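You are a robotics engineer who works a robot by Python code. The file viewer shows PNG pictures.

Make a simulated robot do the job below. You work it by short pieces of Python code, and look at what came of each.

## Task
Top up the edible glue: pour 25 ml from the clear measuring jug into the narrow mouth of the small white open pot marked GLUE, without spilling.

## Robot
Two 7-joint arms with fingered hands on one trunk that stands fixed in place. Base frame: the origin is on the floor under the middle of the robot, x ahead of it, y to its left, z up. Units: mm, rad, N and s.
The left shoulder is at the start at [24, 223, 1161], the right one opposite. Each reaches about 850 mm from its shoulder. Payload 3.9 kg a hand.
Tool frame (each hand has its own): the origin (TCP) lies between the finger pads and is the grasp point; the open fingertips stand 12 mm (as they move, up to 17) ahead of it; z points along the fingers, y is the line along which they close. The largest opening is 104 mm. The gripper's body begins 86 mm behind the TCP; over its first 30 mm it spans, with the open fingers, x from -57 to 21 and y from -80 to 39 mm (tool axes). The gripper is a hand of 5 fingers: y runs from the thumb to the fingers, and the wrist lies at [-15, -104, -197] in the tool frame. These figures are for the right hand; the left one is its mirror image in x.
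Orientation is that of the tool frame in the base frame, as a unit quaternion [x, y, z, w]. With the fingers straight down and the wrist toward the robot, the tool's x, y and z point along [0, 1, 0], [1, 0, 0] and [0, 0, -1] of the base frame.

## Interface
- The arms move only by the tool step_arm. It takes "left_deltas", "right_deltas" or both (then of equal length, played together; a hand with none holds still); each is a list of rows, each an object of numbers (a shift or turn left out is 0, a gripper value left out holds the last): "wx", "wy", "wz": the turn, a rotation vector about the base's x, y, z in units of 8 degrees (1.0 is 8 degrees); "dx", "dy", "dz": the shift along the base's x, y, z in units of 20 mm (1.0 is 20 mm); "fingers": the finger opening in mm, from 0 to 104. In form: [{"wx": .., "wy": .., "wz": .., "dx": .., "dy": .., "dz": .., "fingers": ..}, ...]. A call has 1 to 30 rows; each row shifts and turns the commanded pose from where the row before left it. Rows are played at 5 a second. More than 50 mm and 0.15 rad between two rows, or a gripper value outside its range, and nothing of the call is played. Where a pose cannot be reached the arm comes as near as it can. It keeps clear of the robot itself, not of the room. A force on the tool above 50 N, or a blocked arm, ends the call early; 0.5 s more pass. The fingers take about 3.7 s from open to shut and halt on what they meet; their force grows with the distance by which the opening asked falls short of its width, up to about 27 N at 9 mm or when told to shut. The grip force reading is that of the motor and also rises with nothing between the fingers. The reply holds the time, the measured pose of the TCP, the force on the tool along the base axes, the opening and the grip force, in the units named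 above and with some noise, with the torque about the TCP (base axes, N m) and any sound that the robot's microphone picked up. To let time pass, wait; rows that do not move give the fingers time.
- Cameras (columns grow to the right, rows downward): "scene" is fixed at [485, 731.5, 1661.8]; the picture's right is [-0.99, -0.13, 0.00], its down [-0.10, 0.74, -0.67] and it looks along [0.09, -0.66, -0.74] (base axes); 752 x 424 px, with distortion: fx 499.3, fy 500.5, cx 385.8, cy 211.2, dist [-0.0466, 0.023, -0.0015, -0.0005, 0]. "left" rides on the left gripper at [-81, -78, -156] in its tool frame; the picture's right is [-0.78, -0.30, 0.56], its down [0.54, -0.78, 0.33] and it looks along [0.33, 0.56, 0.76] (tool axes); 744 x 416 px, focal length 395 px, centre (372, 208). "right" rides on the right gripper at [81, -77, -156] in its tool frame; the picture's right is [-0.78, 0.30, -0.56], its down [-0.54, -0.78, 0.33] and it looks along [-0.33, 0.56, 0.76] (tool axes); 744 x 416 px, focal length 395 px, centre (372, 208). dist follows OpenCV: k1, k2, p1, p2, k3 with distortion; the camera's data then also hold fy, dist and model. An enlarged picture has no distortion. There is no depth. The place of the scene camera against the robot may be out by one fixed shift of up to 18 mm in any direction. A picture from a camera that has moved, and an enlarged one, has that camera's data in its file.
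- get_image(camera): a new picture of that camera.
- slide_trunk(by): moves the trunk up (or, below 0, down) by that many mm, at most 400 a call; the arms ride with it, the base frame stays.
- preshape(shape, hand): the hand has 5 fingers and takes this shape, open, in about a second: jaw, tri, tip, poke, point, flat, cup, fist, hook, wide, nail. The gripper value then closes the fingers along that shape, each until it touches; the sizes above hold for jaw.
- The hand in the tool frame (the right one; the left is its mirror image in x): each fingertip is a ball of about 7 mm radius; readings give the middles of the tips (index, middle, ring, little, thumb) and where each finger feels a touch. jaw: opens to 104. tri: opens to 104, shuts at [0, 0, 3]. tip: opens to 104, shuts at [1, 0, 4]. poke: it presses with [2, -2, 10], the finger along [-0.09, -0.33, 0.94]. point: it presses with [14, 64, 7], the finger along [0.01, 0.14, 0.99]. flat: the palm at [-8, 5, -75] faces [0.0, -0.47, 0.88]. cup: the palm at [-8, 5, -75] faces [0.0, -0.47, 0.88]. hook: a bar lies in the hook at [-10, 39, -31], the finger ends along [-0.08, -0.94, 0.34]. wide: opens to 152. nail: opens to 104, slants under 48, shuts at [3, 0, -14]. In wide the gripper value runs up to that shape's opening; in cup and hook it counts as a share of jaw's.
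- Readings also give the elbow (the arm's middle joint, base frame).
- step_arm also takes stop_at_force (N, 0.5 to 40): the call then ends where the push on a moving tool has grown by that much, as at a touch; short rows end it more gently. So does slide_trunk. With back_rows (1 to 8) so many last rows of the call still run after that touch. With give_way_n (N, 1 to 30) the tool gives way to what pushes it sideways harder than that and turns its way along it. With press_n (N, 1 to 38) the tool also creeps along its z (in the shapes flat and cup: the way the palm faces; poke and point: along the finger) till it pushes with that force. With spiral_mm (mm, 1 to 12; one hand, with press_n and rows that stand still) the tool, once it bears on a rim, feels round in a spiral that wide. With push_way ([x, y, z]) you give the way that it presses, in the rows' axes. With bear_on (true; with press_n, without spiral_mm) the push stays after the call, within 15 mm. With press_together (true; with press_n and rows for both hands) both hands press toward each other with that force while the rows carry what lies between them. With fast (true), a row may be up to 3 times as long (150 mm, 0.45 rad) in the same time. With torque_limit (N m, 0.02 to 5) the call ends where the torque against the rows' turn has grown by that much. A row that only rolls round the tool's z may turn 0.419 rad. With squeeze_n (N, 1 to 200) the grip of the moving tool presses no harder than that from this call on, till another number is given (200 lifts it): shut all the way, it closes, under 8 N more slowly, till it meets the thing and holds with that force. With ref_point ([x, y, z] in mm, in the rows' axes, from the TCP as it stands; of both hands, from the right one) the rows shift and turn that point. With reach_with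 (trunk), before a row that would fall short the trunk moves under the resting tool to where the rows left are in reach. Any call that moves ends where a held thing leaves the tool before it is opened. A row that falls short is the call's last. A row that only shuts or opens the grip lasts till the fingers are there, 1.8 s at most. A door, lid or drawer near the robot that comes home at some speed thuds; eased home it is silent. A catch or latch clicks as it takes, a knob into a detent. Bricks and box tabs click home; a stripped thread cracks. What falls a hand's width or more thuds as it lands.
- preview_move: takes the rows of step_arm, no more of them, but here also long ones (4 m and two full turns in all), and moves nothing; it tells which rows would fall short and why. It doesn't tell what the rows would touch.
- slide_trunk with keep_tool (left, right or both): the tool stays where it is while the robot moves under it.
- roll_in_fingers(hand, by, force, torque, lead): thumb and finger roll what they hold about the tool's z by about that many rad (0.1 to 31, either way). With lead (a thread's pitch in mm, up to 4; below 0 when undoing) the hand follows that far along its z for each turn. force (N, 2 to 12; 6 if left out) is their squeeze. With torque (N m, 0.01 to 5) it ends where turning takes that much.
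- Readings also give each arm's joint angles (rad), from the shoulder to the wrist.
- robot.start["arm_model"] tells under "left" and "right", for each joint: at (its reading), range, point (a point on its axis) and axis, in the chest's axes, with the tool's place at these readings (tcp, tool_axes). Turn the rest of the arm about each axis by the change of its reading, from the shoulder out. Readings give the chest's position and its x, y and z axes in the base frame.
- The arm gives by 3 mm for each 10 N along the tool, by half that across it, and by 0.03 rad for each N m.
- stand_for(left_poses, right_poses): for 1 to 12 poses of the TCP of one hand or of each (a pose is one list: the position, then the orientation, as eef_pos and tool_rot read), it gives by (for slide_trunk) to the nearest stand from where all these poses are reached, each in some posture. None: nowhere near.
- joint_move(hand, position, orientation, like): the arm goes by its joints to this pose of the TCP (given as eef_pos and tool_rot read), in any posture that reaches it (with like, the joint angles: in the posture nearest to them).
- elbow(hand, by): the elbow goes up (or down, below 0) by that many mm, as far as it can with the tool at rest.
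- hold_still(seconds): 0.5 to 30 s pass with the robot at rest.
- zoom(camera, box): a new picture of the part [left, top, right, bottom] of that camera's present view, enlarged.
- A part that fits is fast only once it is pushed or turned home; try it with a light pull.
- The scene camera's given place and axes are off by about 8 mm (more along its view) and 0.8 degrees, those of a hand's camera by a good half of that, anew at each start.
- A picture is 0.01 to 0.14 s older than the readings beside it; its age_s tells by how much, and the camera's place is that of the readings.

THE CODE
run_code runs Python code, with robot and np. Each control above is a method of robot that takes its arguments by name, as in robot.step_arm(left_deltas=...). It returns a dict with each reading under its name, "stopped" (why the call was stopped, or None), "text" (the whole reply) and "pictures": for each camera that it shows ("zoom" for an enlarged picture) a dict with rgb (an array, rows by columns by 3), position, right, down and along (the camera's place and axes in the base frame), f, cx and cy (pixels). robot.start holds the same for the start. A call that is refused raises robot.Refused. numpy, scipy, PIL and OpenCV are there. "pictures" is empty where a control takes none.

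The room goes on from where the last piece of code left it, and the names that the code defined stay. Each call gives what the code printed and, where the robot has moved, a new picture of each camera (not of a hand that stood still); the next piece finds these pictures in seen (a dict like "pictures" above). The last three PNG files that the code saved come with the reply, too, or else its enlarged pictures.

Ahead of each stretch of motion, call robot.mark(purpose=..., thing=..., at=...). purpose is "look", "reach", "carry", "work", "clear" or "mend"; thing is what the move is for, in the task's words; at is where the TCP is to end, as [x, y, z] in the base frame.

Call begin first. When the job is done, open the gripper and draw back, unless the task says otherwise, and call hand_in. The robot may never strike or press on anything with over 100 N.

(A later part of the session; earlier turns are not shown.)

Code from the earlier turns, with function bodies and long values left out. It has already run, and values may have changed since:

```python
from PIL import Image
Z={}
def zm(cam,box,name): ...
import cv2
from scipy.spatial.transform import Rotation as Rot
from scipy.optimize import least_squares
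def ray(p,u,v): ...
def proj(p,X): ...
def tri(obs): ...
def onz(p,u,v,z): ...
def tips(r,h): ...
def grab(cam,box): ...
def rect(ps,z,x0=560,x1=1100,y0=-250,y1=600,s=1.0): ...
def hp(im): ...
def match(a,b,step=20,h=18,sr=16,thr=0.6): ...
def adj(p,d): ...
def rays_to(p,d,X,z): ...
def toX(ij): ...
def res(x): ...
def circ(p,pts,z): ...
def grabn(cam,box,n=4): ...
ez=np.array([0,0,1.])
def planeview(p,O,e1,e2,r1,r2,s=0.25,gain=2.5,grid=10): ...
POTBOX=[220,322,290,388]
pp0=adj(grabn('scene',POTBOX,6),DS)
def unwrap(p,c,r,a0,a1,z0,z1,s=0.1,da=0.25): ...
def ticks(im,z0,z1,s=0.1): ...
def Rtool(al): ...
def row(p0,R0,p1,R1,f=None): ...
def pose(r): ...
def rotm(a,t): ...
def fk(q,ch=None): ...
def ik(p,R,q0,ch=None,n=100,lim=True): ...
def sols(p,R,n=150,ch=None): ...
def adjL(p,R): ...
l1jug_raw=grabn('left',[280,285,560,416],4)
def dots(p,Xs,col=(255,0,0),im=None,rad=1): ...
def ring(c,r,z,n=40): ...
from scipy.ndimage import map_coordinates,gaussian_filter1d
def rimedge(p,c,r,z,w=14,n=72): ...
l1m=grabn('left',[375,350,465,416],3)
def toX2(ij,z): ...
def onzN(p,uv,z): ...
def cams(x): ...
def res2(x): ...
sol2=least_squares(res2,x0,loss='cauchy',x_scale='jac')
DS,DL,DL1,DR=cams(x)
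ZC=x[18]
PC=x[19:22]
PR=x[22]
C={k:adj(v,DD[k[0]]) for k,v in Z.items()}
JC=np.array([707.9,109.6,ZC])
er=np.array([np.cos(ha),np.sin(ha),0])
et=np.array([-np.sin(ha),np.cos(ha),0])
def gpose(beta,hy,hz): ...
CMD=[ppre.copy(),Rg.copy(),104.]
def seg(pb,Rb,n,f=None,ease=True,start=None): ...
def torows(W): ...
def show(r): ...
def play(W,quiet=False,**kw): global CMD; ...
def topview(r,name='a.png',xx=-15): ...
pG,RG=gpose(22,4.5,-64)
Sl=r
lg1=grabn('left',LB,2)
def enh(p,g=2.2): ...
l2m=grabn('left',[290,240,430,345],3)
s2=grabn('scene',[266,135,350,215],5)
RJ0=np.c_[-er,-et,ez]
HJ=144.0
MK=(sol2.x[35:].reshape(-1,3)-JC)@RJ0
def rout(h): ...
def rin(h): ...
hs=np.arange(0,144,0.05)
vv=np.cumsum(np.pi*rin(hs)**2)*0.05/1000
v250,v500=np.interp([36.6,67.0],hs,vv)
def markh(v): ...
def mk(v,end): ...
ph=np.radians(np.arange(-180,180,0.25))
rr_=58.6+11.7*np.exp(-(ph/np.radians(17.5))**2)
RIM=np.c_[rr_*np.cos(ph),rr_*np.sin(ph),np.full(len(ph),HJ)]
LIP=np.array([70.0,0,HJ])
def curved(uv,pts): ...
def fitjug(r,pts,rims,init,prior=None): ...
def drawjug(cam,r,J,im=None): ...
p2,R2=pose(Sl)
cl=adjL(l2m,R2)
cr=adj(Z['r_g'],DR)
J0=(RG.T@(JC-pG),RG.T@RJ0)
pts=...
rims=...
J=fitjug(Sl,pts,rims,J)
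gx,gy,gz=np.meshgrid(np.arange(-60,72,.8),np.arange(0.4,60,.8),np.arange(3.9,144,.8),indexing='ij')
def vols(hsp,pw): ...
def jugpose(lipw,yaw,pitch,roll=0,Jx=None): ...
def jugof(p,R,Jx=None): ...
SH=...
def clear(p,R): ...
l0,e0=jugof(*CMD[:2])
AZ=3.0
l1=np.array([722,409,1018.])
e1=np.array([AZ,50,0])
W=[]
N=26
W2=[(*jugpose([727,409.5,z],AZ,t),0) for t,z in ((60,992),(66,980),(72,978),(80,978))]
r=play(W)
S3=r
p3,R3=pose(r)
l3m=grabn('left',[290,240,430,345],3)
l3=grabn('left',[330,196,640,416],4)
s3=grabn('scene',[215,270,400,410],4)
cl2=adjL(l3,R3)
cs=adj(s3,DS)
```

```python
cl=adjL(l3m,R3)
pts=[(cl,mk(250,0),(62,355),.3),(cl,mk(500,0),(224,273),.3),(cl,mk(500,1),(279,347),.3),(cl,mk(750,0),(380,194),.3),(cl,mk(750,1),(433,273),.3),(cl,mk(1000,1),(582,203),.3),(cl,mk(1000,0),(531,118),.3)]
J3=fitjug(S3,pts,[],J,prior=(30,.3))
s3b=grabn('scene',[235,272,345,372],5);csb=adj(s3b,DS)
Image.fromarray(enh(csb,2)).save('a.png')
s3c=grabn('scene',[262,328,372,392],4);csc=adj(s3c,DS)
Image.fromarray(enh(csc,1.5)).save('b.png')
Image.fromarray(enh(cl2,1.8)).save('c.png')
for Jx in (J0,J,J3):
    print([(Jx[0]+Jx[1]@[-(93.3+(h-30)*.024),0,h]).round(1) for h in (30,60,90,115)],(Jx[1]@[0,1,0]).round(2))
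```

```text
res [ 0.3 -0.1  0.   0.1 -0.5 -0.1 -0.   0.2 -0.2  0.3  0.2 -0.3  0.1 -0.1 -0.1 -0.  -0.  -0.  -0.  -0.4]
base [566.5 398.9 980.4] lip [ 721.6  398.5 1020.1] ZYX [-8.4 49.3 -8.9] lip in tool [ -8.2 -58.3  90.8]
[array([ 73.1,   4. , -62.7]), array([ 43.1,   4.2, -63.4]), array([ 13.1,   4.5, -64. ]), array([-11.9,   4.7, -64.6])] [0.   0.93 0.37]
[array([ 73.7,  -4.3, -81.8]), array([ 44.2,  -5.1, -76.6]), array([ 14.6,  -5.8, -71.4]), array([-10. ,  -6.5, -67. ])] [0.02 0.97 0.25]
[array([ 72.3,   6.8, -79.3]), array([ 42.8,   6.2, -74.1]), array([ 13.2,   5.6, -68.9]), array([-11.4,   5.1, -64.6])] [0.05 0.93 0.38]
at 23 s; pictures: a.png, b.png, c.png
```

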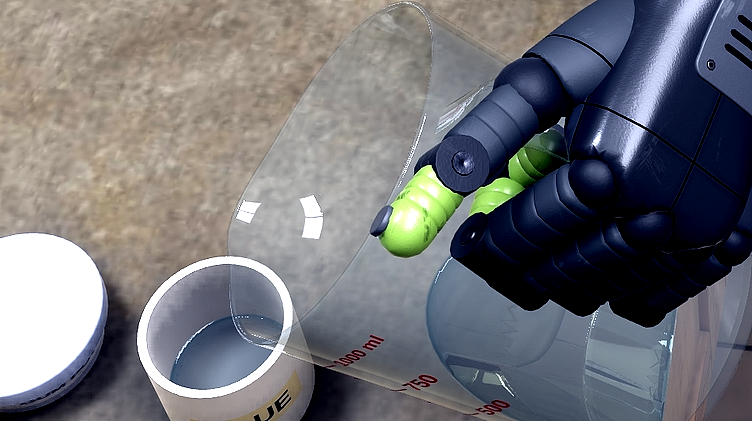

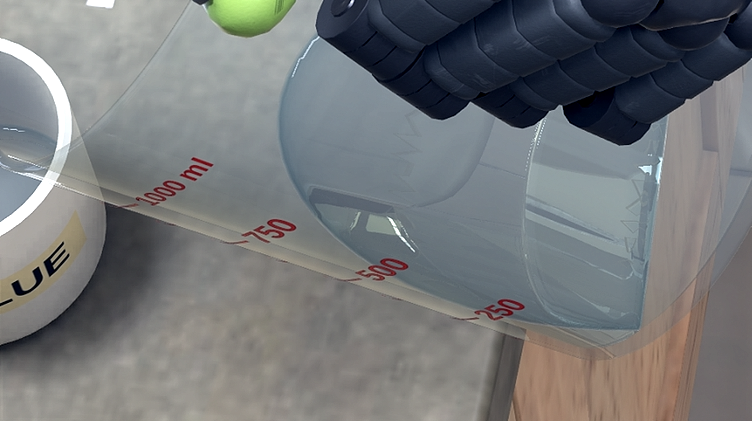

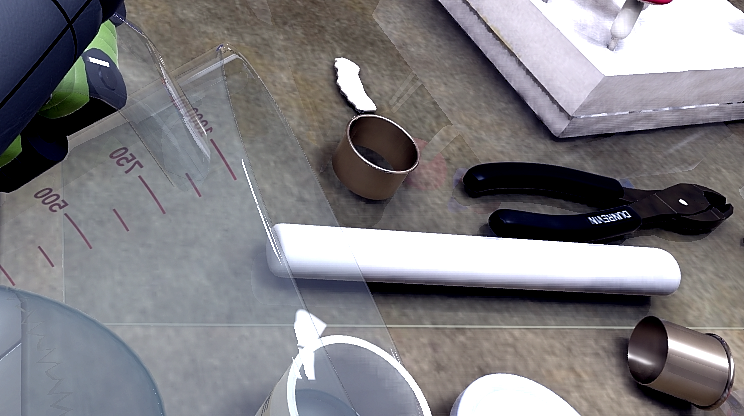

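```python
pts3=pts+[(csc,mk(1000,0),(138,205),.4),(csc,mk(750,0),(247,241),.4),(csc,mk(500,0),(360,279),.4),(csc,mk(250,0),(479,318),.4)]
rims=[(csb,[(232,242),(232,290),(238,325),(255,342),(290,327),(330,290),(365,248),(422,130),(431,55),(425,16),(405,5),(366,27),(321,79),(281,141),(251,193)],.4),(cl2,[(243,160),(262,216),(282,263),(226,100),(296,296),(395,352),(352,260),(320,195),(265,97),(222,48)],.5)]
J3=fitjug(S3,pts3,rims,J3)
for Jx in (J0,J,J3):
    print([(Jx[0]+Jx[1]@[-(93.3+(h-30)*.024),0,h]).round(1) for h in (30,60,90,115)],(Jx[1]@[0,1,0]).round(2))
J3s=fitjug(S3,pts3[7:],rims[:1],J3)
Image.fromarray(drawjug(csb,S3,J3,enh(csb,1.5))).save('a.png')
Image.fromarray(dots(cl2,ring(PC,PR,PC[2]),im=drawjug(cl2,S3,J3,enh(cl2,1.5)))).save('b.png')
l3h=grabn('left',[215,185,400,345],3);Image.fromarray(drawjug(adjL(l3h,R3),S3,J3,enh(l3h,1.5))).save('c.png')
```

```text
res [-6.9 -1.2 -4.5 -0.7 -5.2  1.  -2.  -0.4 -2.4  1.7  0.3  1.4  0.4 -0.3 -5.4 -0.7 -3.2  0.1 -1.5  0.4 -1.2  0.8 -1.3 -0.2 -1.2  0.1 -1.7 -0.2  3.4
  4.8 -0.2 -0.4 -2.2 -4.  -4.2 -3.4 -4.6 -0.2  0.2 -0.6 -0.7 -0.8  2.8  1.8  0.7 -1.1 -2.9]
base [563.  396.7 986. ] lip [ 718.6  393.8 1023.9] ZYX [-10.4  49.9 -10.1] lip in tool [ -9.1 -61.3  85. ]
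[array([ 73.1,   4. , -62.7]), array([ 43.1,   4.2, -63.4]), array([ 13.1,   4.5, -64. ]), array([-11.9,   4.7, -64.6])] [0.   0.93 0.37]
[array([ 73.7,  -4.3, -81.8]), array([ 44.2,  -5.1, -76.6]), array([ 14.6,  -5.8, -71.4]), array([-10. ,  -6.5, -67. ])] [0.02 0.97 0.25]
[array([ 69. ,   7.8, -84.6]), array([ 39.5,   6.9, -79.1]), array([ 10. ,   6.1, -73.6]), array([-14.5,   5.3, -69. ])] [0.05 0.92 0.4 ]
res [-1.6 -1.5 -0.1 -0.4  0.8  0.3  0.4  1.1 -0.5  1.4  0.4  0.6 -2.4 -1.3  2.   3.2 -1.6  0.2  1.6 -0.  -0.7  0.1 -1. ]
base [564.6 394.2 978.4] lip [ 720.2  393.8 1016.2] ZYX [-6.1 50.2 -6.4] lip in tool [ -4.1 -63.1  90.8]
at 23 s; pictures: a.png, b.png, c.png
```

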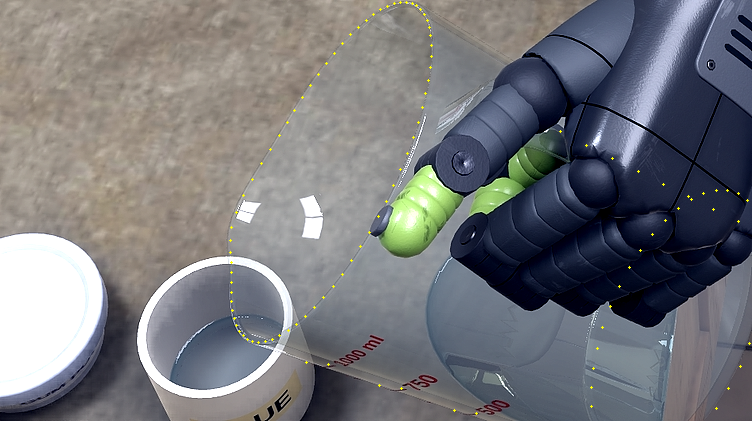

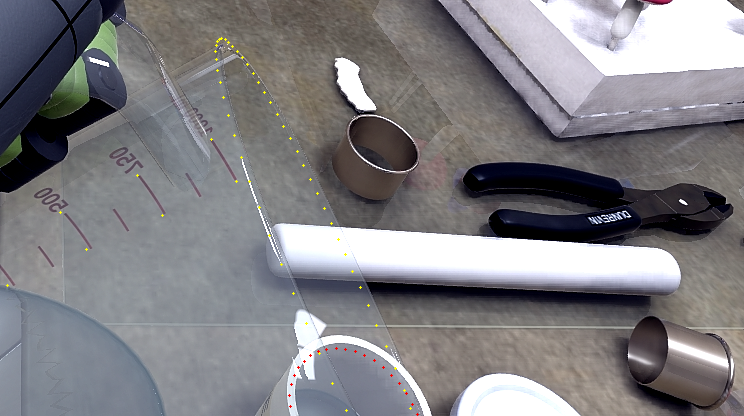

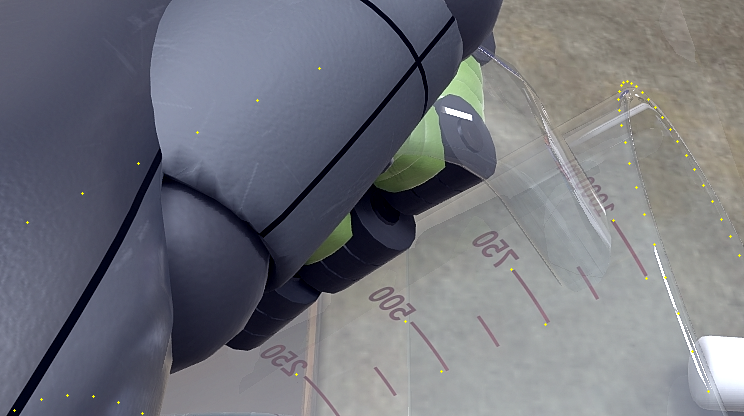

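```python
# joint fit of jug shape over all views
def rimshape(m):
    g=np.exp(-(ph/np.radians(m[2]))**2);r_=m[0]+m[1]*g
    return np.c_[r_*np.cos(ph),r_*np.sin(ph),m[3]+m[4]*g]
def mk2(m,v,e):
    h={250:36.6,500:67+m[7],750:95.4+m[8],1000:122.1+m[9]}[v];a=np.radians(m[5] if e==0 else m[6]);r_=rout(h)+m[10]
    return np.array([r_*np.cos(a),r_*np.sin(a),h])
c1m=adj(l1m,DL1);c1j=adj(l1jug_raw,DL1)
V=[dict(o=JC,Q=RJ0,views=[(c1m,[(250,0,270,264),(250,1,348,352),(500,0,473,152),(500,1,554,246)],[],0),(C['r_jug'],[(250,0,403,116),(250,1,445,136),(500,0,422,58),(500,1,467,81),(750,1,490,25)],[(265,10),(310,72),(400,143),(520,179),(682,100),(640,137)],1),
   (C['s_jugtop'],[],[(131,240),(558,210),(320,373),(172,326),(494,321),(518,130),(147,180),(262,74),(284,66),(320,64),(400,81),(420,358),(280,369)],2)]),
 dict(o=p2+R2@J[0],Q=R2@J[1],views=[(adjL(l2m,R2),[(250,0,55,321),(250,1,111,385),(500,0,214,237),(500,1,270,306),(1000,1,565,160),(1000,0,518,82)],[],3),(adjL(lg1,R2),[],[(335,160),(360,232),(392,304),(413,208),(470,341),(308,46)],3),
   (adj(s2,DS),[],[(176,200),(200,243),(260,263),(333,264),(400,251),(460,225),(515,178),(527,140),(500,92),(440,72),(380,70),(315,68),(290,73),(245,105),(200,146)],2)]),
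 dict(o=p3+R3@J3[0],Q=R3@J3[1],views=[(cl,[(250,0,62,355),(500,0,224,273),(500,1,279,347),(750,0,380,194),(750,1,433,273),(1000,1,582,203),(1000,0,531,118)],[],4),(cl2,[],rims[1][1],4),(csb,[],rims[0][1],2),(csc,[(1000,0,138,205),(750,0,247,241),(500,0,360,279),(250,0,479,318)],[],2)])]
q=dict(cl2);q['cy']-=5
e_3=rimedge(q,PC,PR,PC[2],w=5);e_3=e_3[(e_3[:,1]<410)&~((e_3[:,0]<322)&(e_3[:,1]<382))]
m0=np.array([58.6,11.7,17.5,144,0,86.5,68.9,0,0,0,0])
def res3(x):
    m=x[:11];rim=rimshape(m);out=[];dc=x[29:].reshape(5,6)
    for i,v in enumerate(V):
        d=x[11+6*i:17+6*i];o=v['o']+d[:3];Q=v['Q']@Rot.from_rotvec(d[3:]).as_matrix()
        for cam,ms,rp,k in v['views']:
            cam=adj(cam,dc[k]);sc=((o+Q@[0,0,110]-cam['position'])@cam['along'])/cam['f']
            for a,e,u,w in ms: out.append((proj(cam,o+Q@mk2(m,a,e))[0]-(u,w))*sc/.3)
            if len(rp): out.append(curved(proj(cam,o+rim@Q.T),np.array(rp,float))*sc/.5)
    out.append((np.linalg.norm(onzN(adj(cl2,dc[4]),e_3,PC[2])[:,:2]-PC[:2],axis=1)-PR)/0.6)
    out+=[(m-m0)/[1,2,3,2,4,2,2,.5,1,1,.5],x[11:14]/.7,x[14:17]/[.001,.001,.02]]
    out.append((dc/np.array([[.5]*3+[.002]*3,[.5]*3+[.002]*3,[.01]*3+[.00001]*3,[1.5]*3+[.005]*3,[1.5]*3+[.005]*3])).ravel())
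    return np.concatenate(out)
s3_=least_squares(res3,np.r_[m0,np.zeros(48)],x_scale='jac',loss='soft_l1',diff_step=None)
x=s3_.x;print(x[:11].round(2));print(x[11:].reshape(-1,6).round(3));print(np.sqrt((s3_.fun**2).mean()),abs(s3_.fun).max())
MM=x[:11];RIM=rimshape(MM);LIP=RIM[len(RIM)//2].copy();mk=lambda v,e:mk2(MM,v,e)
for i,v in enumerate(V):
    d=x[11+6*i:17+6*i];o=v['o']+d[:3];Q=v['Q']@Rot.from_rotvec(d[3:]).as_matrix()
    print(o.round(1),(o+Q@LIP).round(1),Rot.from_matrix(Q).as_euler('ZYX',degrees=True).round(1))
J=(R3.T@(o-p3),R3.T@Q)
print([(J[0]+J[1]@[-(93.3+(h-30)*.024),0,h]).round(1) for h in (30,60,90,115)],(J[1]@[0,1,0]).round(2))
CAPS=[([-50.5,48.5,-42.6],[-44,31,-60],9),([-44,31,-60],[-42,8,-78],10),([-42,8,-78],[-20,-30,-92],14),([-8,28,-32],[-8,26,-74],9),([10,30,-30],[10,30,-77],9),([-8,28,-32],[-8,4,-42],8),([-5,20,-85],[-5,-50,-120],18)]
sc_=adj(grab('scene',[215,300,335,390]),DS);ims=[]
for az in (-20,-10,0,10,20,30):
    p,R=jugpose([728,409.6,979],az,71);im=sc_['rgb'].copy()
    for a,b,rad in CAPS:
        X=p+np.array([a,b])@R.T;uv=proj(sc_,X).astype(int);cv2.line(im,tuple(map(int,uv[0])),tuple(map(int,uv[1])),(255,0,255),int(2*rad*sc_['f']/((X[0]-sc_['position'])@sc_['along'])))
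    im=dots(sc_,p+R@J[0]+RIM[::10]@(R@J[1]).T,im=im);cv2.putText(im,str(az),(100,60),0,1,(255,255,0),2)
    ims.append(im[30:400,90:420])
Image.fromarray(np.vstack([np.hstack(ims[:3]),np.hstack(ims[3:])])).save('a.png')
```

```text
[ 58.54  12.98  16.41 143.58  -1.17  86.2   68.67  -0.09  -0.47  -1.15  -0.08]
[[-0.122 -0.054  0.746  0.    -0.    -0.007]
 [-0.959  1.017  2.704 -0.003 -0.003 -0.035]
 [ 1.268 -1.117 -3.699  0.001 -0.008  0.043]
 [ 0.012 -0.235  0.229 -0.001 -0.001 -0.001]
 [ 0.177 -0.186  0.045  0.    -0.    -0.001]
 [ 0.     0.    -0.     0.    -0.     0.   ]
 [ 0.169 -0.447  0.969 -0.003 -0.003 -0.001]
 [-1.707 -1.454 -0.395 -0.     0.003 -0.002]]
0.6027947385402574 2.650791251722861
[707.8 109.5 912.6] [ 741.8   46.7 1055. ] [-61.6  -0.    0. ]
[690.5 138.5 942.2] [ 748.3   59.5 1067.9] [-56.2  11.2  -1.7]
[564.3 395.5 982.3] [ 719.4  395.5 1018.9] [-6.5 49.8 -7. ]
[array([ 71.6,   2.2, -83.7]), array([ 42.1,   1.3, -78.4]), array([ 12.5,   0.4, -73.1]), array([-12.1,  -0.3, -68.7])] [0.04 0.93 0.36]
at 23 s; pictures: a.png
```

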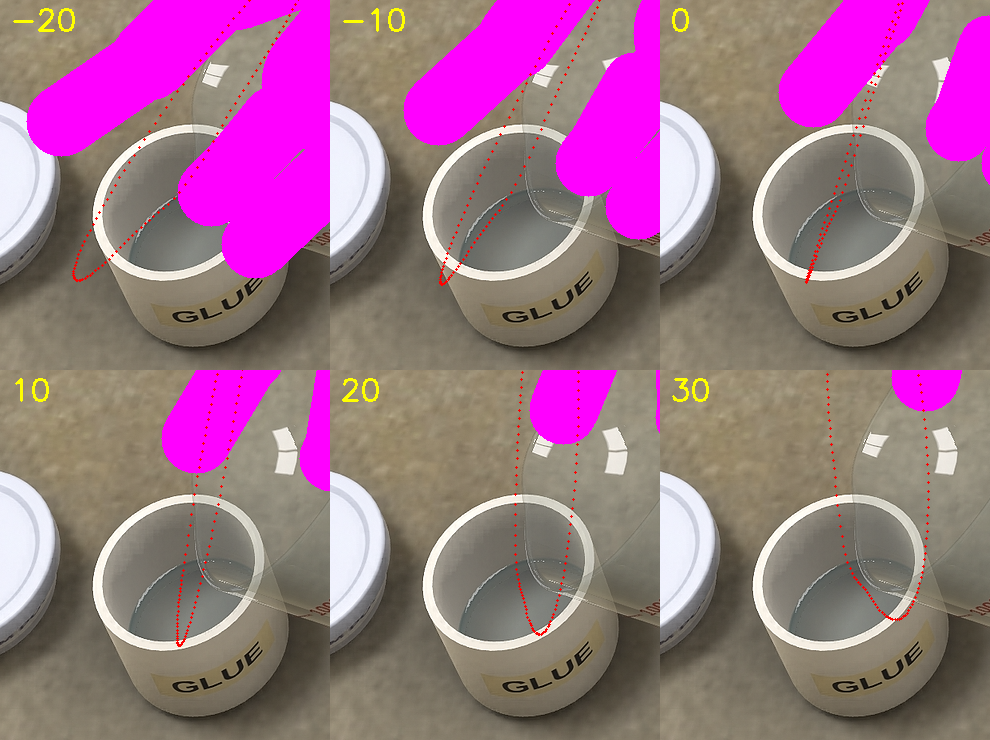

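```python
AZ=0.
def jugpath(l1,e1,N,ease=True):
    l0,e0=jugof(*CMD[:2]);W=[]
    for i in range(1,N+1):
        s=i/N
        if ease:s=s*s*(3-2*s)
        W.append((*jugpose(l0+(np.array(l1)-l0)*s,*(e0+(np.array(e1)-e0)*s)),0))
    return W
W=jugpath([728,409.6,987],[AZ,62,0],15)
print([clear(*w[:2]) for w in W[2::3]])
print(robot.preview_move(left_deltas=torows(W+[(*jugpose([728,409.6,978],AZ,78),0)]))['text'])
robot.mark(purpose='work',thing='pour from the clear measuring jug into the GLUE pot',at=[float(v) for v in jugpose([728,409.6,979],AZ,71)[0].round()])
r=play(W);S4=r
def look(r):
    global lm,lw,sw,sp
    p,R=pose(r);print('model',[a.round(1) for a in jugof(p,R)])
    lm=adjL(grabn('left',[290,240,430,345],2),R);lw=adjL(grabn('left',[330,260,610,416],3),R);sw=adj(grabn('scene',[222,282,352,392],4),DS)
    Image.fromarray(lm['rgb']).save('a.png')
    Image.fromarray(dots(lw,ring(PC,PR,PC[2]),im=drawjug(lw,r,J,enh(lw,1.3)))).save('b.png')
    Image.fromarray(drawjug(sw,r,J,enh(sw,1.5))).save('c.png')
look(r)
```

```text
[(np.float64(31.6), np.float64(43.1)), (np.float64(29.9), np.float64(36.0)), (np.float64(28.2), np.float64(27.6)), (np.float64(27.0), np.float64(20.5)), (np.float64(26.6), np.float64(17.6))]
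every row is in reach
left fingertips at the last pose, as now bent (base frame): [[666.0, 416.0, 1124.0], [649.0, 415.0, 1120.0], [632.0, 412.0, 1116.0], [616.0, 414.0, 1110.0], [706.0, 463.0, 1144.0]]
stopped None
time_s: 26.4
left_eef_pos: [656.3, 435.0, 1064.9]
left_tool_rot: [-0.046, 0.925, 0.176, 0.333]
left_wrist_force: [-0.9, 0.8, -2.7]
left_moment: [0.07, -0.12, 0.01]
left_finger_gap: 0.0
left_grip_force: 26.3
left_shape: hook
left_fingertips: [[-7.2, 1.7, -57.4], [9.7, 0.7, -60.6], [26.4, -2.0, -63.1], [43.7, 1.7, -64.9], [-50.5, 48.5, -42.6]]
left_touch: [[-9.5, -0.8, -62.1], [6.1, -2.0, -66.2], [24.3, -2.5, -70.6], -, [-20.3, -3.8, -68.8]]
left_joint angles: [1.014, 0.248, -0.202, 1.318, 2.424, 1.641, -1.506]
left_elbow: [296.5, 298.3, 997.5]
left joints allow a turn about the tool's z of: [1.047, -4.538]
chest position: [-13.2, 0.9, 1162.1]
model [array([726.5, 409.8, 986.8]), array([-0.1, 62.2, -0.4])]
at 26 s; pictures: scene, left, a.png, b.png, c.png
```

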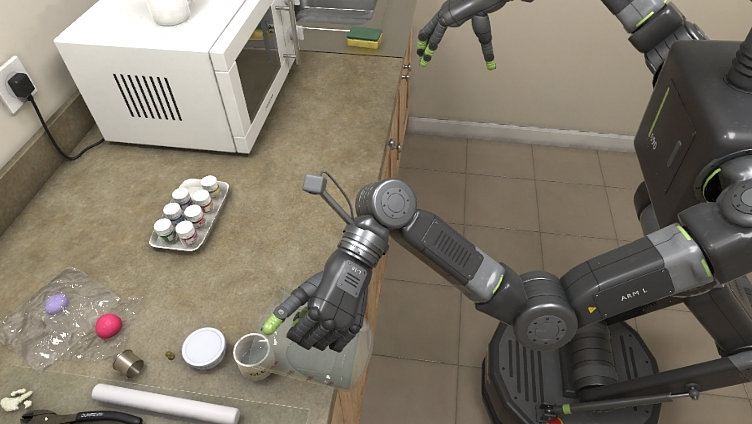

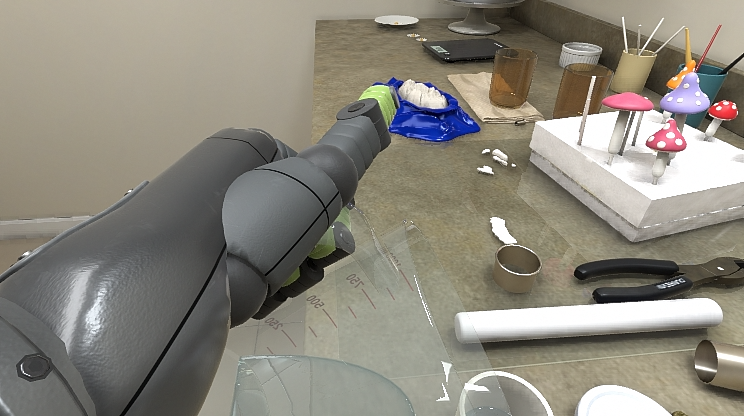

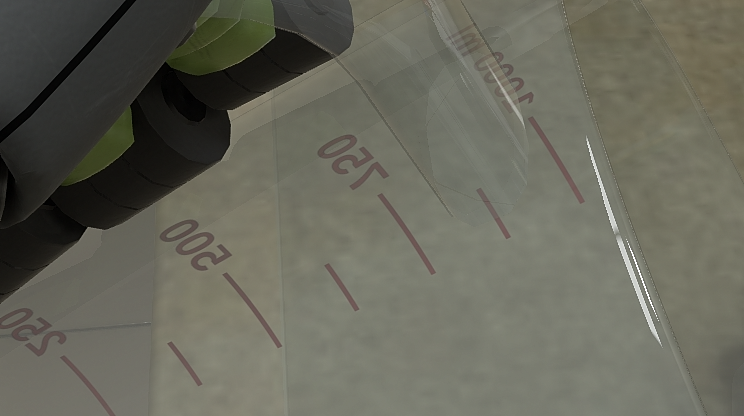

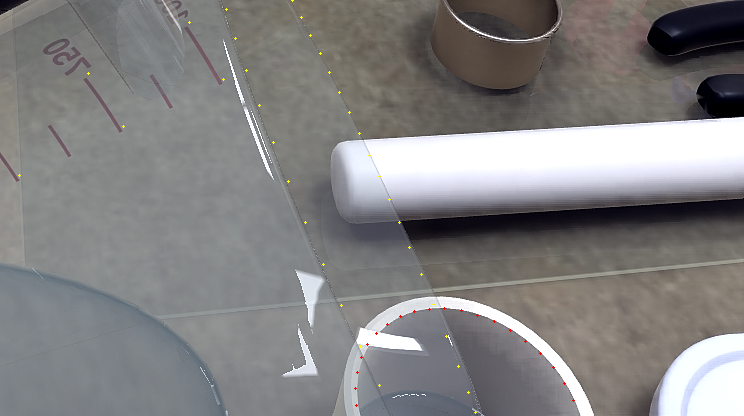

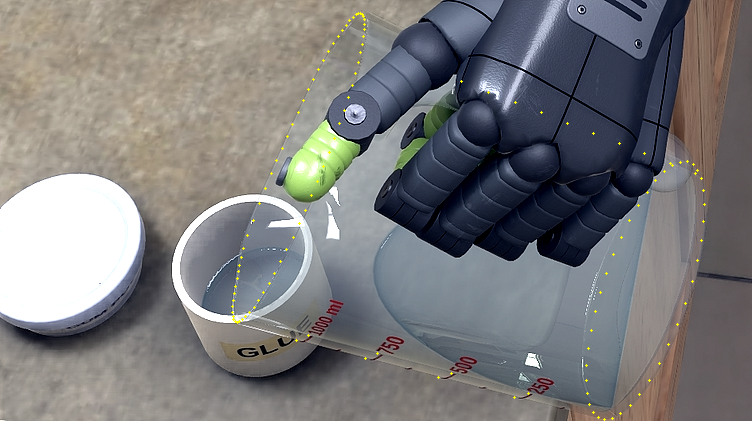

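```python
def surf(r,cam,uvs):
    p,R=pose(r);o=p+R@J[0];Q=R@J[1]
    a=np.radians(np.arange(-100,100,.25))
    def outline(z):
        r0=rin(0)-0.4;k=0.0612
        A=np.c_[r0*np.cos(a),r0*np.sin(a),0*a]@Q.T+o;D=np.c_[k*np.cos(a),k*np.sin(a),1+0*a]@Q.T
        return A+D*((z-A[:,2])/D[:,2])[:,None]
    s=least_squares(lambda z:curved(proj(cam,outline(z[0])),np.array(uvs,float)),[975.],diff_step=1e-4)
    z=s.x[0];m=np.hypot(gx,gy)<rin(gz)-0.4
    return z,((o[2]+Q[2,0]*gx[m]+Q[2,2]*gz[m])<z).sum()*2*.512/1000,s.fun.round(1)
print(surf(S4,sw,[(374,268),(378,245),(388,228),(382,300),(410,333),(445,355)]))
print(surf(S3,csc,[(279,115),(290,70),(300,195),(340,245),(430,296)]))
def recam(p,base):
    q=dict(p);q.update({k:base[k] for k in ('position','right','down','along')});return q
pp0=recam(pp0,sw)
def level(name='u.png',n=3):
    global pp
    pp=adj(grabn('scene',POTBOX,n),DS)
    u=unwrap(pp,PC,PR,-110,10,918,972);u0=unwrap(pp0,PC,PR,-110,10,918,972)
    Image.fromarray(np.hstack([ticks(u0,918,972),ticks(u,918,972)])).save(name)
    out=[]
    for im in (u0,u):
        o=[]
        for a0,a1 in ((-42,-32),(-32,-22),(-22,-12),(-10,-2),(-2,4)):
            c=im[:,int((a0+110)*4):int((a1+110)*4)].astype(float).mean(1)
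            g=gaussian_filter1d((c[:,0]-c[:,2])/c.sum(1),5,order=1)
            k=150+g[150:470].argmin();o.append(round(972-k*.1,1))
        out.append(o)
    print(out,'ml',np.round((np.array(out[1])-out[0])*np.pi*PR**2/1000,1))
level();print('rise for 25 ml',25000/np.pi/PR**2)
```

```text
(np.float64(980.3268374347583), np.float64(121.89184), array([-1.6,  1.9,  4.4, -2.7, -2.8, -4.3]))
(np.float64(988.3938905269875), np.float64(123.20768000000001), array([-0.7,  1.7, -1.9,  0.9, -1.3]))
[[np.float64(927.9), np.float64(927.9), np.float64(927.7), np.float64(927.4), np.float64(927.0)], [np.float64(927.9), np.float64(927.7), np.float64(927.7), np.float64(927.5), np.float64(927.1)]] ml [ 0.  -0.4  0.   0.2  0.2]
rise for 25 ml 12.934092958974508
at 26 s; pictures: u.png
```

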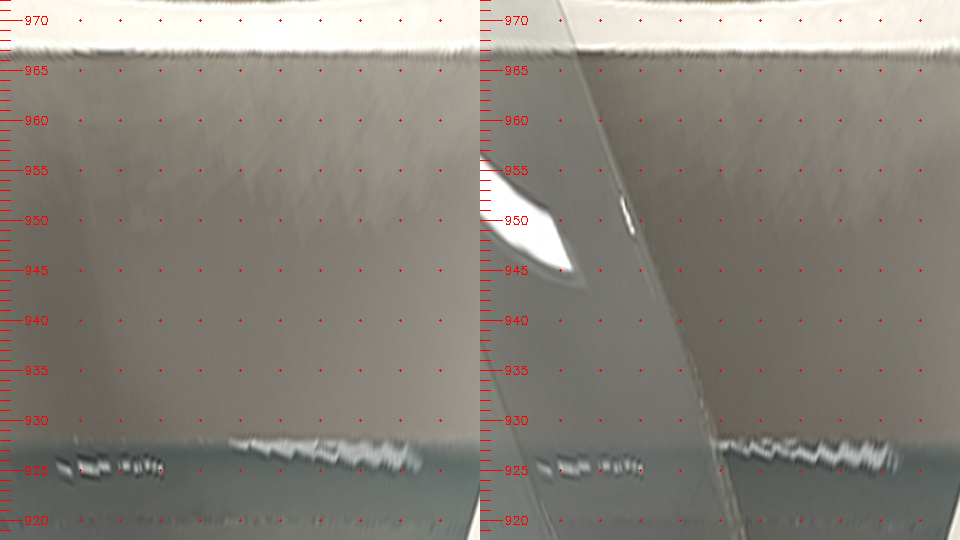

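```python
LP=np.array([729.5,409.6,979.5])
W=jugpath(LP,[AZ,66,0],12)
print([clear(*w[:2]) for w in W[2::3]])
r=play(W+[W[-1]]*2)
look(r);level()
```

```text
[(np.float64(26.9), np.float64(16.7)), (np.float64(27.6), np.float64(14.7)), (np.float64(28.3), np.float64(12.7)), (np.float64(28.6), np.float64(11.8))]
stopped None
time_s: 29.2
left_eef_pos: [663.2, 434.8, 1062.8]
left_tool_rot: [-0.041, 0.936, 0.176, 0.303]
left_wrist_force: [1.1, 0.3, -3.0]
left_mean force: [-0.34, 0.42, -3.16]
left_moment: [0.06, -0.09, 0.01]
left_finger_gap: 0.0
left_grip_force: 26.7
left_shape: hook
left_fingertips: [[-7.2, 1.7, -57.4], [9.7, 0.7, -60.6], [26.4, -2.0, -63.1], [43.7, 1.7, -64.9], [-50.5, 48.5, -42.6]]
left_touch: [[-9.7, -0.1, -62.1], [6.6, -1.9, -65.1], [23.7, -3.0, -69.8], -, [-20.8, -5.0, -70.1]]
left_joint angles: [1.061, 0.234, -0.208, 1.236, 2.426, 1.648, -1.538]
left_elbow: [305.7, 294.3, 1009.7]
left joints allow a turn about the tool's z of: [1.047, -1.222]
chest position: [-13.1, 0.9, 1162.1]
model [array([728.3, 409.4, 980.4]), array([-0.5, 65.9, -0.8])]
[[np.float64(927.9), np.float64(927.9), np.float64(927.7), np.float64(927.4), np.float64(927.0)], [np.float64(927.9), np.float64(927.7), np.float64(927.7), np.float64(927.5), np.float64(927.3)]] ml [ 0.  -0.4  0.   0.2  0.6]
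at 30 s; pictures: scene, left, b.png, c.png, u.png
```

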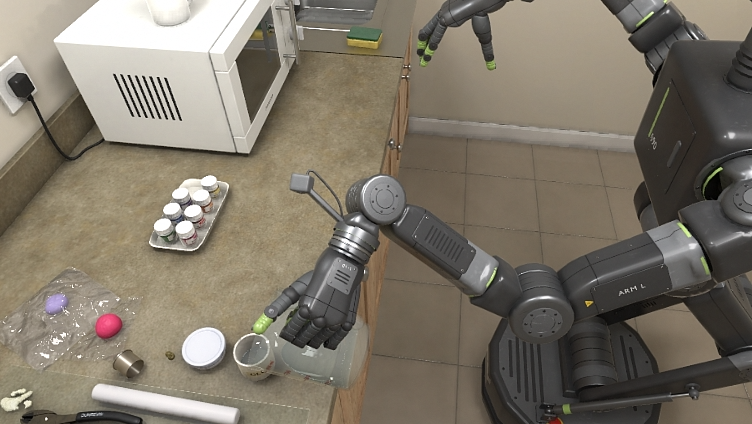

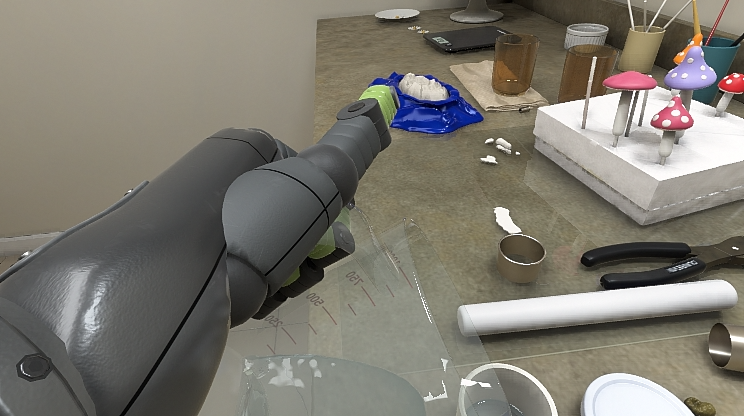

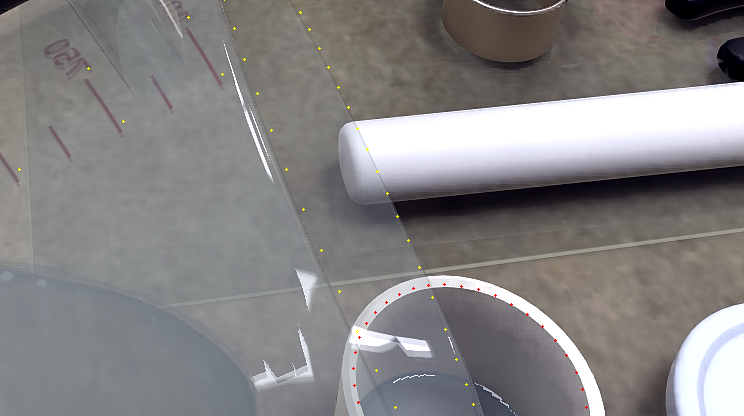

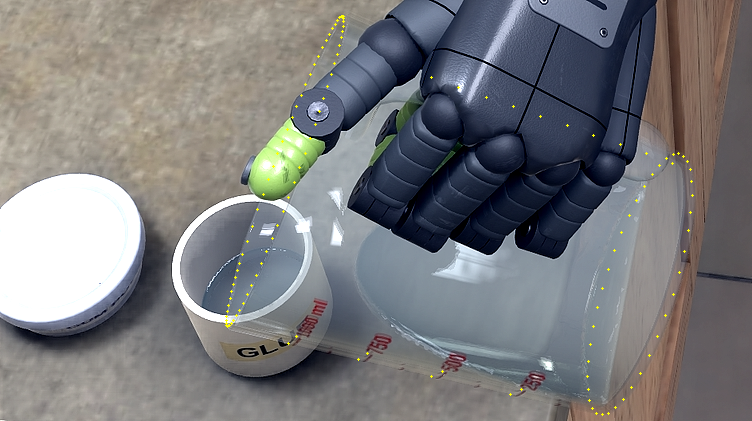

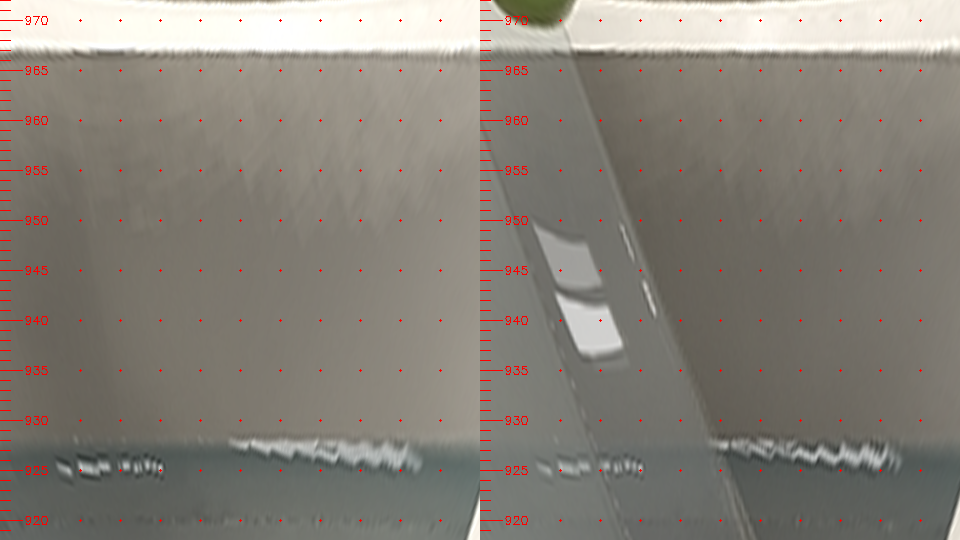

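```python
L0=np.array([927.9,927.8,927.7,927.45])
def gauge():
    global pp
    pp=adj(grab('scene',POTBOX),DS);im=unwrap(pp,PC,PR,-42,-2,918,972);o=[]
    for i in range(4):
        c=im[:,i*40:i*40+40].astype(float).mean(1)
        g=gaussian_filter1d((c[:,0]-c[:,2])/c.sum(1),5,order=1)
        o.append(972-(150+g[150:470].argmin())*.1)
    return (np.array(o)-L0)*np.pi*PR**2/1000
TH=66.
def tilt(to,n):
    global TH
    r=play(jugpath(LP,[AZ,to,0],n,ease=False),quiet=True);TH=to
    g=gauge();l,e=jugof(*pose(r))
    print(r['time_s'],r['stopped'],TH,l.round(1),e.round(1),g.round(1),r.get('sound'))
    return r,np.median(g)
while TH<69:
    r,g=tilt(TH+0.5,3)
    if g>1.2 or r['stopped']:break
sw=adj(grab('scene',[222,305,332,392]),DS);Image.fromarray(enh(sw,1.5)).save('a.png')
lw=grab('left',[380,320,580,416]);Image.fromarray(enh(lw,1.3)).save('b.png')
```

```text
33.2 None 66.5 [728.2 409.2 979.7] [-0.3 66.5 -0.6] [0.  0.  0.  0.1] None
34.0 None 67.0 [727.9 409.7 979.4] [-0.1 66.9 -0.3] [ 0.  -0.2  0.   0.1] None
34.8 None 67.5 [728.1 410.2 979.4] [-0.1 67.5 -0.4] [ 0.  -0.2 -0.2  0.1] None
35.7 None 68.0 [729.7 409.7 979.2] [-0.2 68.1 -0.4] [-0.2 -0.2 -0.2  0.1] None
36.6 None 68.5 [728.3 409.3 979.7] [ 0.1 68.5 -0.2] [ 0.  -0.4 -0.2  0.1] None
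37.7 None 69.0 [726.8 409.4 979.2] [-0.  69.3 -0.3] [-0.2 -0.2 -0.2  0.1] None
at 38 s; pictures: scene, left, a.png, b.png
```

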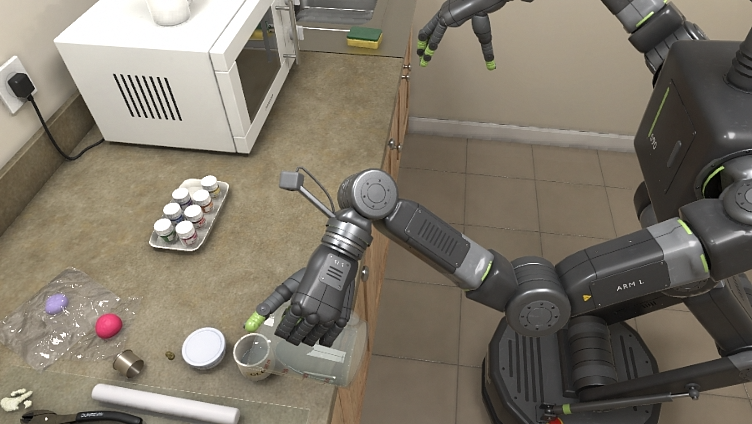

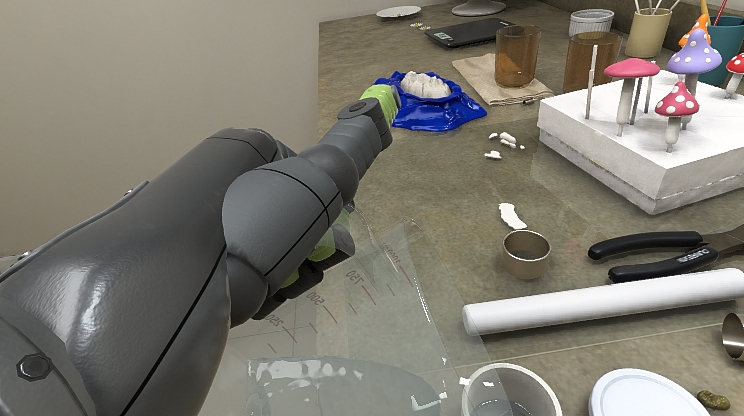

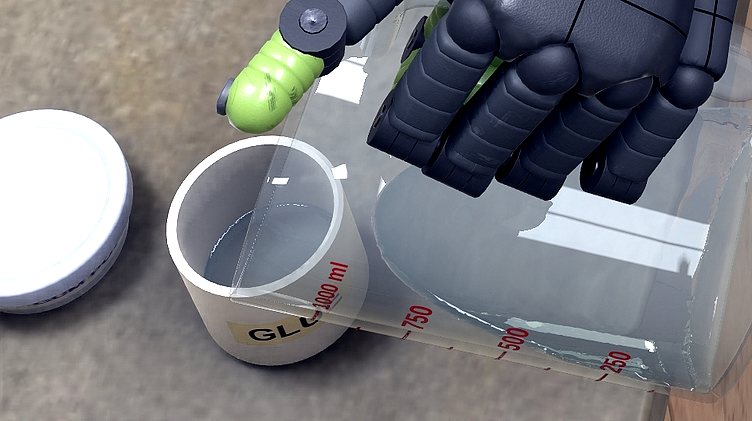

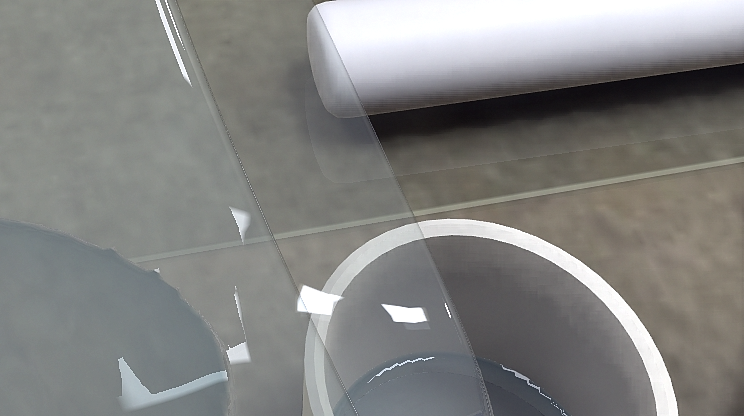

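```python
while TH<73:
    r,g=tilt(TH+0.5,3)
    if g>1.2 or r['stopped']:break
sw=adj(grab('scene',[222,305,332,392]),DS);Image.fromarray(enh(sw,1.5)).save('a.png')
lw=grab('left',[380,320,580,416]);Image.fromarray(enh(lw,1.3)).save('b.png')
```

```text
40.9 None 69.5 [728.6 410.2 979.4] [ 0.  69.5 -0.3] [-0.2  0.  -0.2  0.1] None
41.8 None 70.0 [728.1 410.2 979.3] [ 0.2 70.1  0.1] [-0.2 -0.2 -0.2  0.3] None
43.0 None 70.5 [730.  410.4 978.6] [ 0.2 70.6 -0.1] [-0.2 -0.2 -0.2  0.1] None
43.9 None 71.0 [728.8 410.7 979.2] [ 0.2 71.1 -0.1] [-0.2 -0.2 -0.2  0.1] None
45.0 None 71.5 [728.2 411.1 979.9] [ 0.4 71.9  0.2] [-0.2  0.  -0.4  0.3] None
45.9 None 72.0 [729.2 410.  979.4] [ 0.4 72.1  0.3] [-0.2 -0.2 -0.2  0.1] None
46.8 None 72.5 [730.  410.3 979.6] [ 0.  72.5 -0.2] [-0.2 -0.2  0.   0.1] None
47.7 None 73.0 [729.1 409.7 980.3] [ 0.3 73.2  0.1] [2.9 3.1 3.3 4. ] None
at 48 s; pictures: scene, left, a.png, b.png
```

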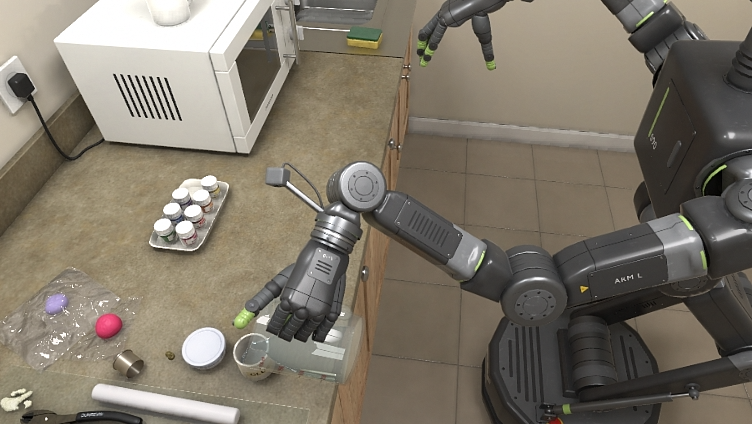

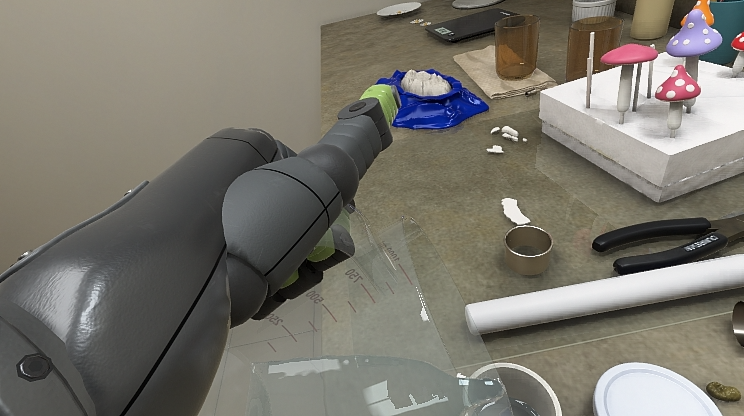

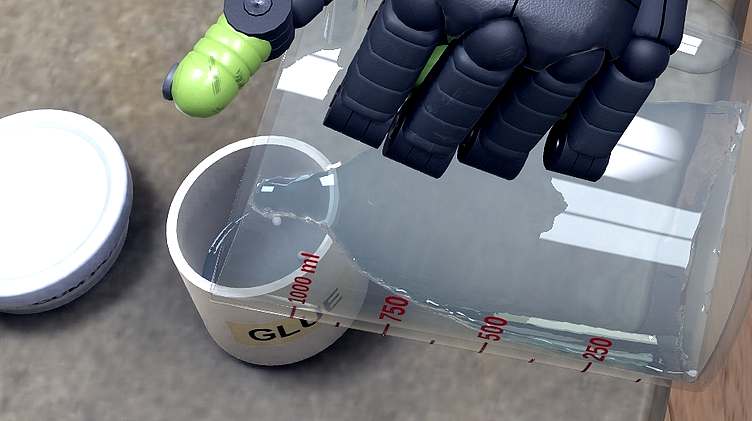

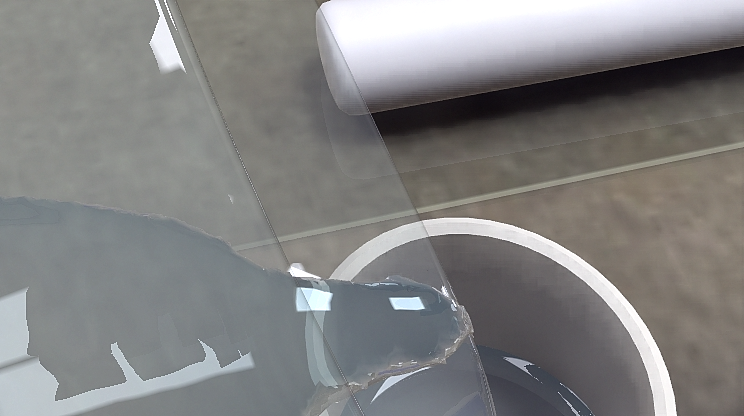

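```python
log=[(47.7,3.2)];frames=[]
g4=gauge();t=50.1;frames.append(pp['rgb'])
for it in range(40):
    g=float(np.median(g4));log.append((t,g))
    old=[a for a in log[:-1] if t-a[0]>=0.9][-1]
    rate=max(0,(g-old[1])/(t-old[0]))
    print(round(t,1),TH,g4.round(1),round(rate,1))
    if g+0.65*rate>=24.3:break
    if rate<2.2 and g+2.0*rate<24 and TH<77:
        TH+=0.25;r=play(jugpath(LP,[AZ,TH,0],2,ease=False),quiet=True)
    elif g+1.3*rate>=24.3:
        r=play([(CMD[0],CMD[1],0)],quiet=True)
    else: r=robot.hold_still(seconds=0.5)
    t=r['time_s'];g4=gauge();frames.append(pp['rgb'])
W=[(*jugpose(LP+[0,0,dz],AZ,TH-d),0) for d,dz in ((1.8,0.3),(3.8,1),(5.6,2),(7,3),(8,4),(8.5,4.5))]
r=play(W+[W[-1]]*3);TH-=8.5
level()
idx=np.linspace(0,len(frames)-1,6).astype(int)
fr=[frames[i][40:400,200:540] for i in idx]
Image.fromarray(np.vstack([np.hstack(fr[:3]),np.hstack(fr[3:])])).save('b.png')
sw=adj(grab('scene',[222,305,332,392]),DS);Image.fromarray(enh(sw,1.5)).save('a.png')
```

```text
50.1 73.0 [4.8 5.2 5.4 5.7] 0.9
51.0 73.25 [6.  6.4 6.6 6.9] 1.0
51.6 73.5 [6.6 6.6 7.  7.4] 1.0
52.3 73.75 [7.2 7.5 7.7 8.2] 0.9
52.9 74.0 [7.9 8.5 8.7 9. ] 1.4
53.8 74.25 [ 9.1  9.3  9.5 10. ] 1.2
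54.3 74.5 [10.2 10.4 10.8 11.3] 1.4
55.4 74.75 [12.  12.  12.4 13. ] 1.4
56.2 75.0 [13.1 13.3 13.5 14. ] 1.5
56.8 75.25 [14.7 15.1 15.3 15.6] 2.1
57.5 75.5 [15.7 15.8 16.2 16.5] 2.0
58.1 75.75 [16.6 17.2 17.6 18.1] 1.7
58.7 76.0 [18.2 18.4 18.7 19.2] 2.1
59.4 76.25 [20.3 20.5 20.7 21. ] 2.5
60.0 76.25 [22.  22.4 22.6 23.1] 3.0
stopped None
time_s: 62.0
left_eef_pos: [667.2, 434.2, 1069.5]
left_tool_rot: [-0.035, 0.941, 0.179, 0.286]
left_wrist_force: [0.1, -0.1, -3.2]
left_mean force: [-0.09, -0.16, -2.52]
left_moment: [0.06, -0.08, 0.04]
left_finger_gap: 0.0
left_grip_force: 27.5
left_shape: hook
left_fingertips: [[-7.1, 0.6, -58.3], [9.7, -0.5, -59.1], [26.4, -2.0, -63.1], [43.7, 1.7, -64.9], [-51.0, 48.2, -41.6]]
left_touch: [[-10.7, -3.2, -63.4], [6.9, -3.2, -66.7], [24.7, -3.2, -69.9], -, [-20.1, -5.8, -70.9]]
left_joint angles: [1.105, 0.232, -0.218, 1.19, 2.431, 1.658, -1.571]
left_elbow: [311.4, 295.4, 1017.2]
left joints allow a turn about the tool's z of: [1.047, -1.047]
chest position: [-13.0, 0.8, 1161.6]
[[np.float64(927.9), np.float64(927.9), np.float64(927.7), np.float64(927.4), np.float64(927.0)], [np.float64(940.9), np.float64(940.9), np.float64(940.9), np.float64(940.8), np.float64(940.6)]] ml [25.1 25.1 25.5 25.9 26.3]
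at 63 s; pictures: scene, left, u.png, b.png, a.png
```

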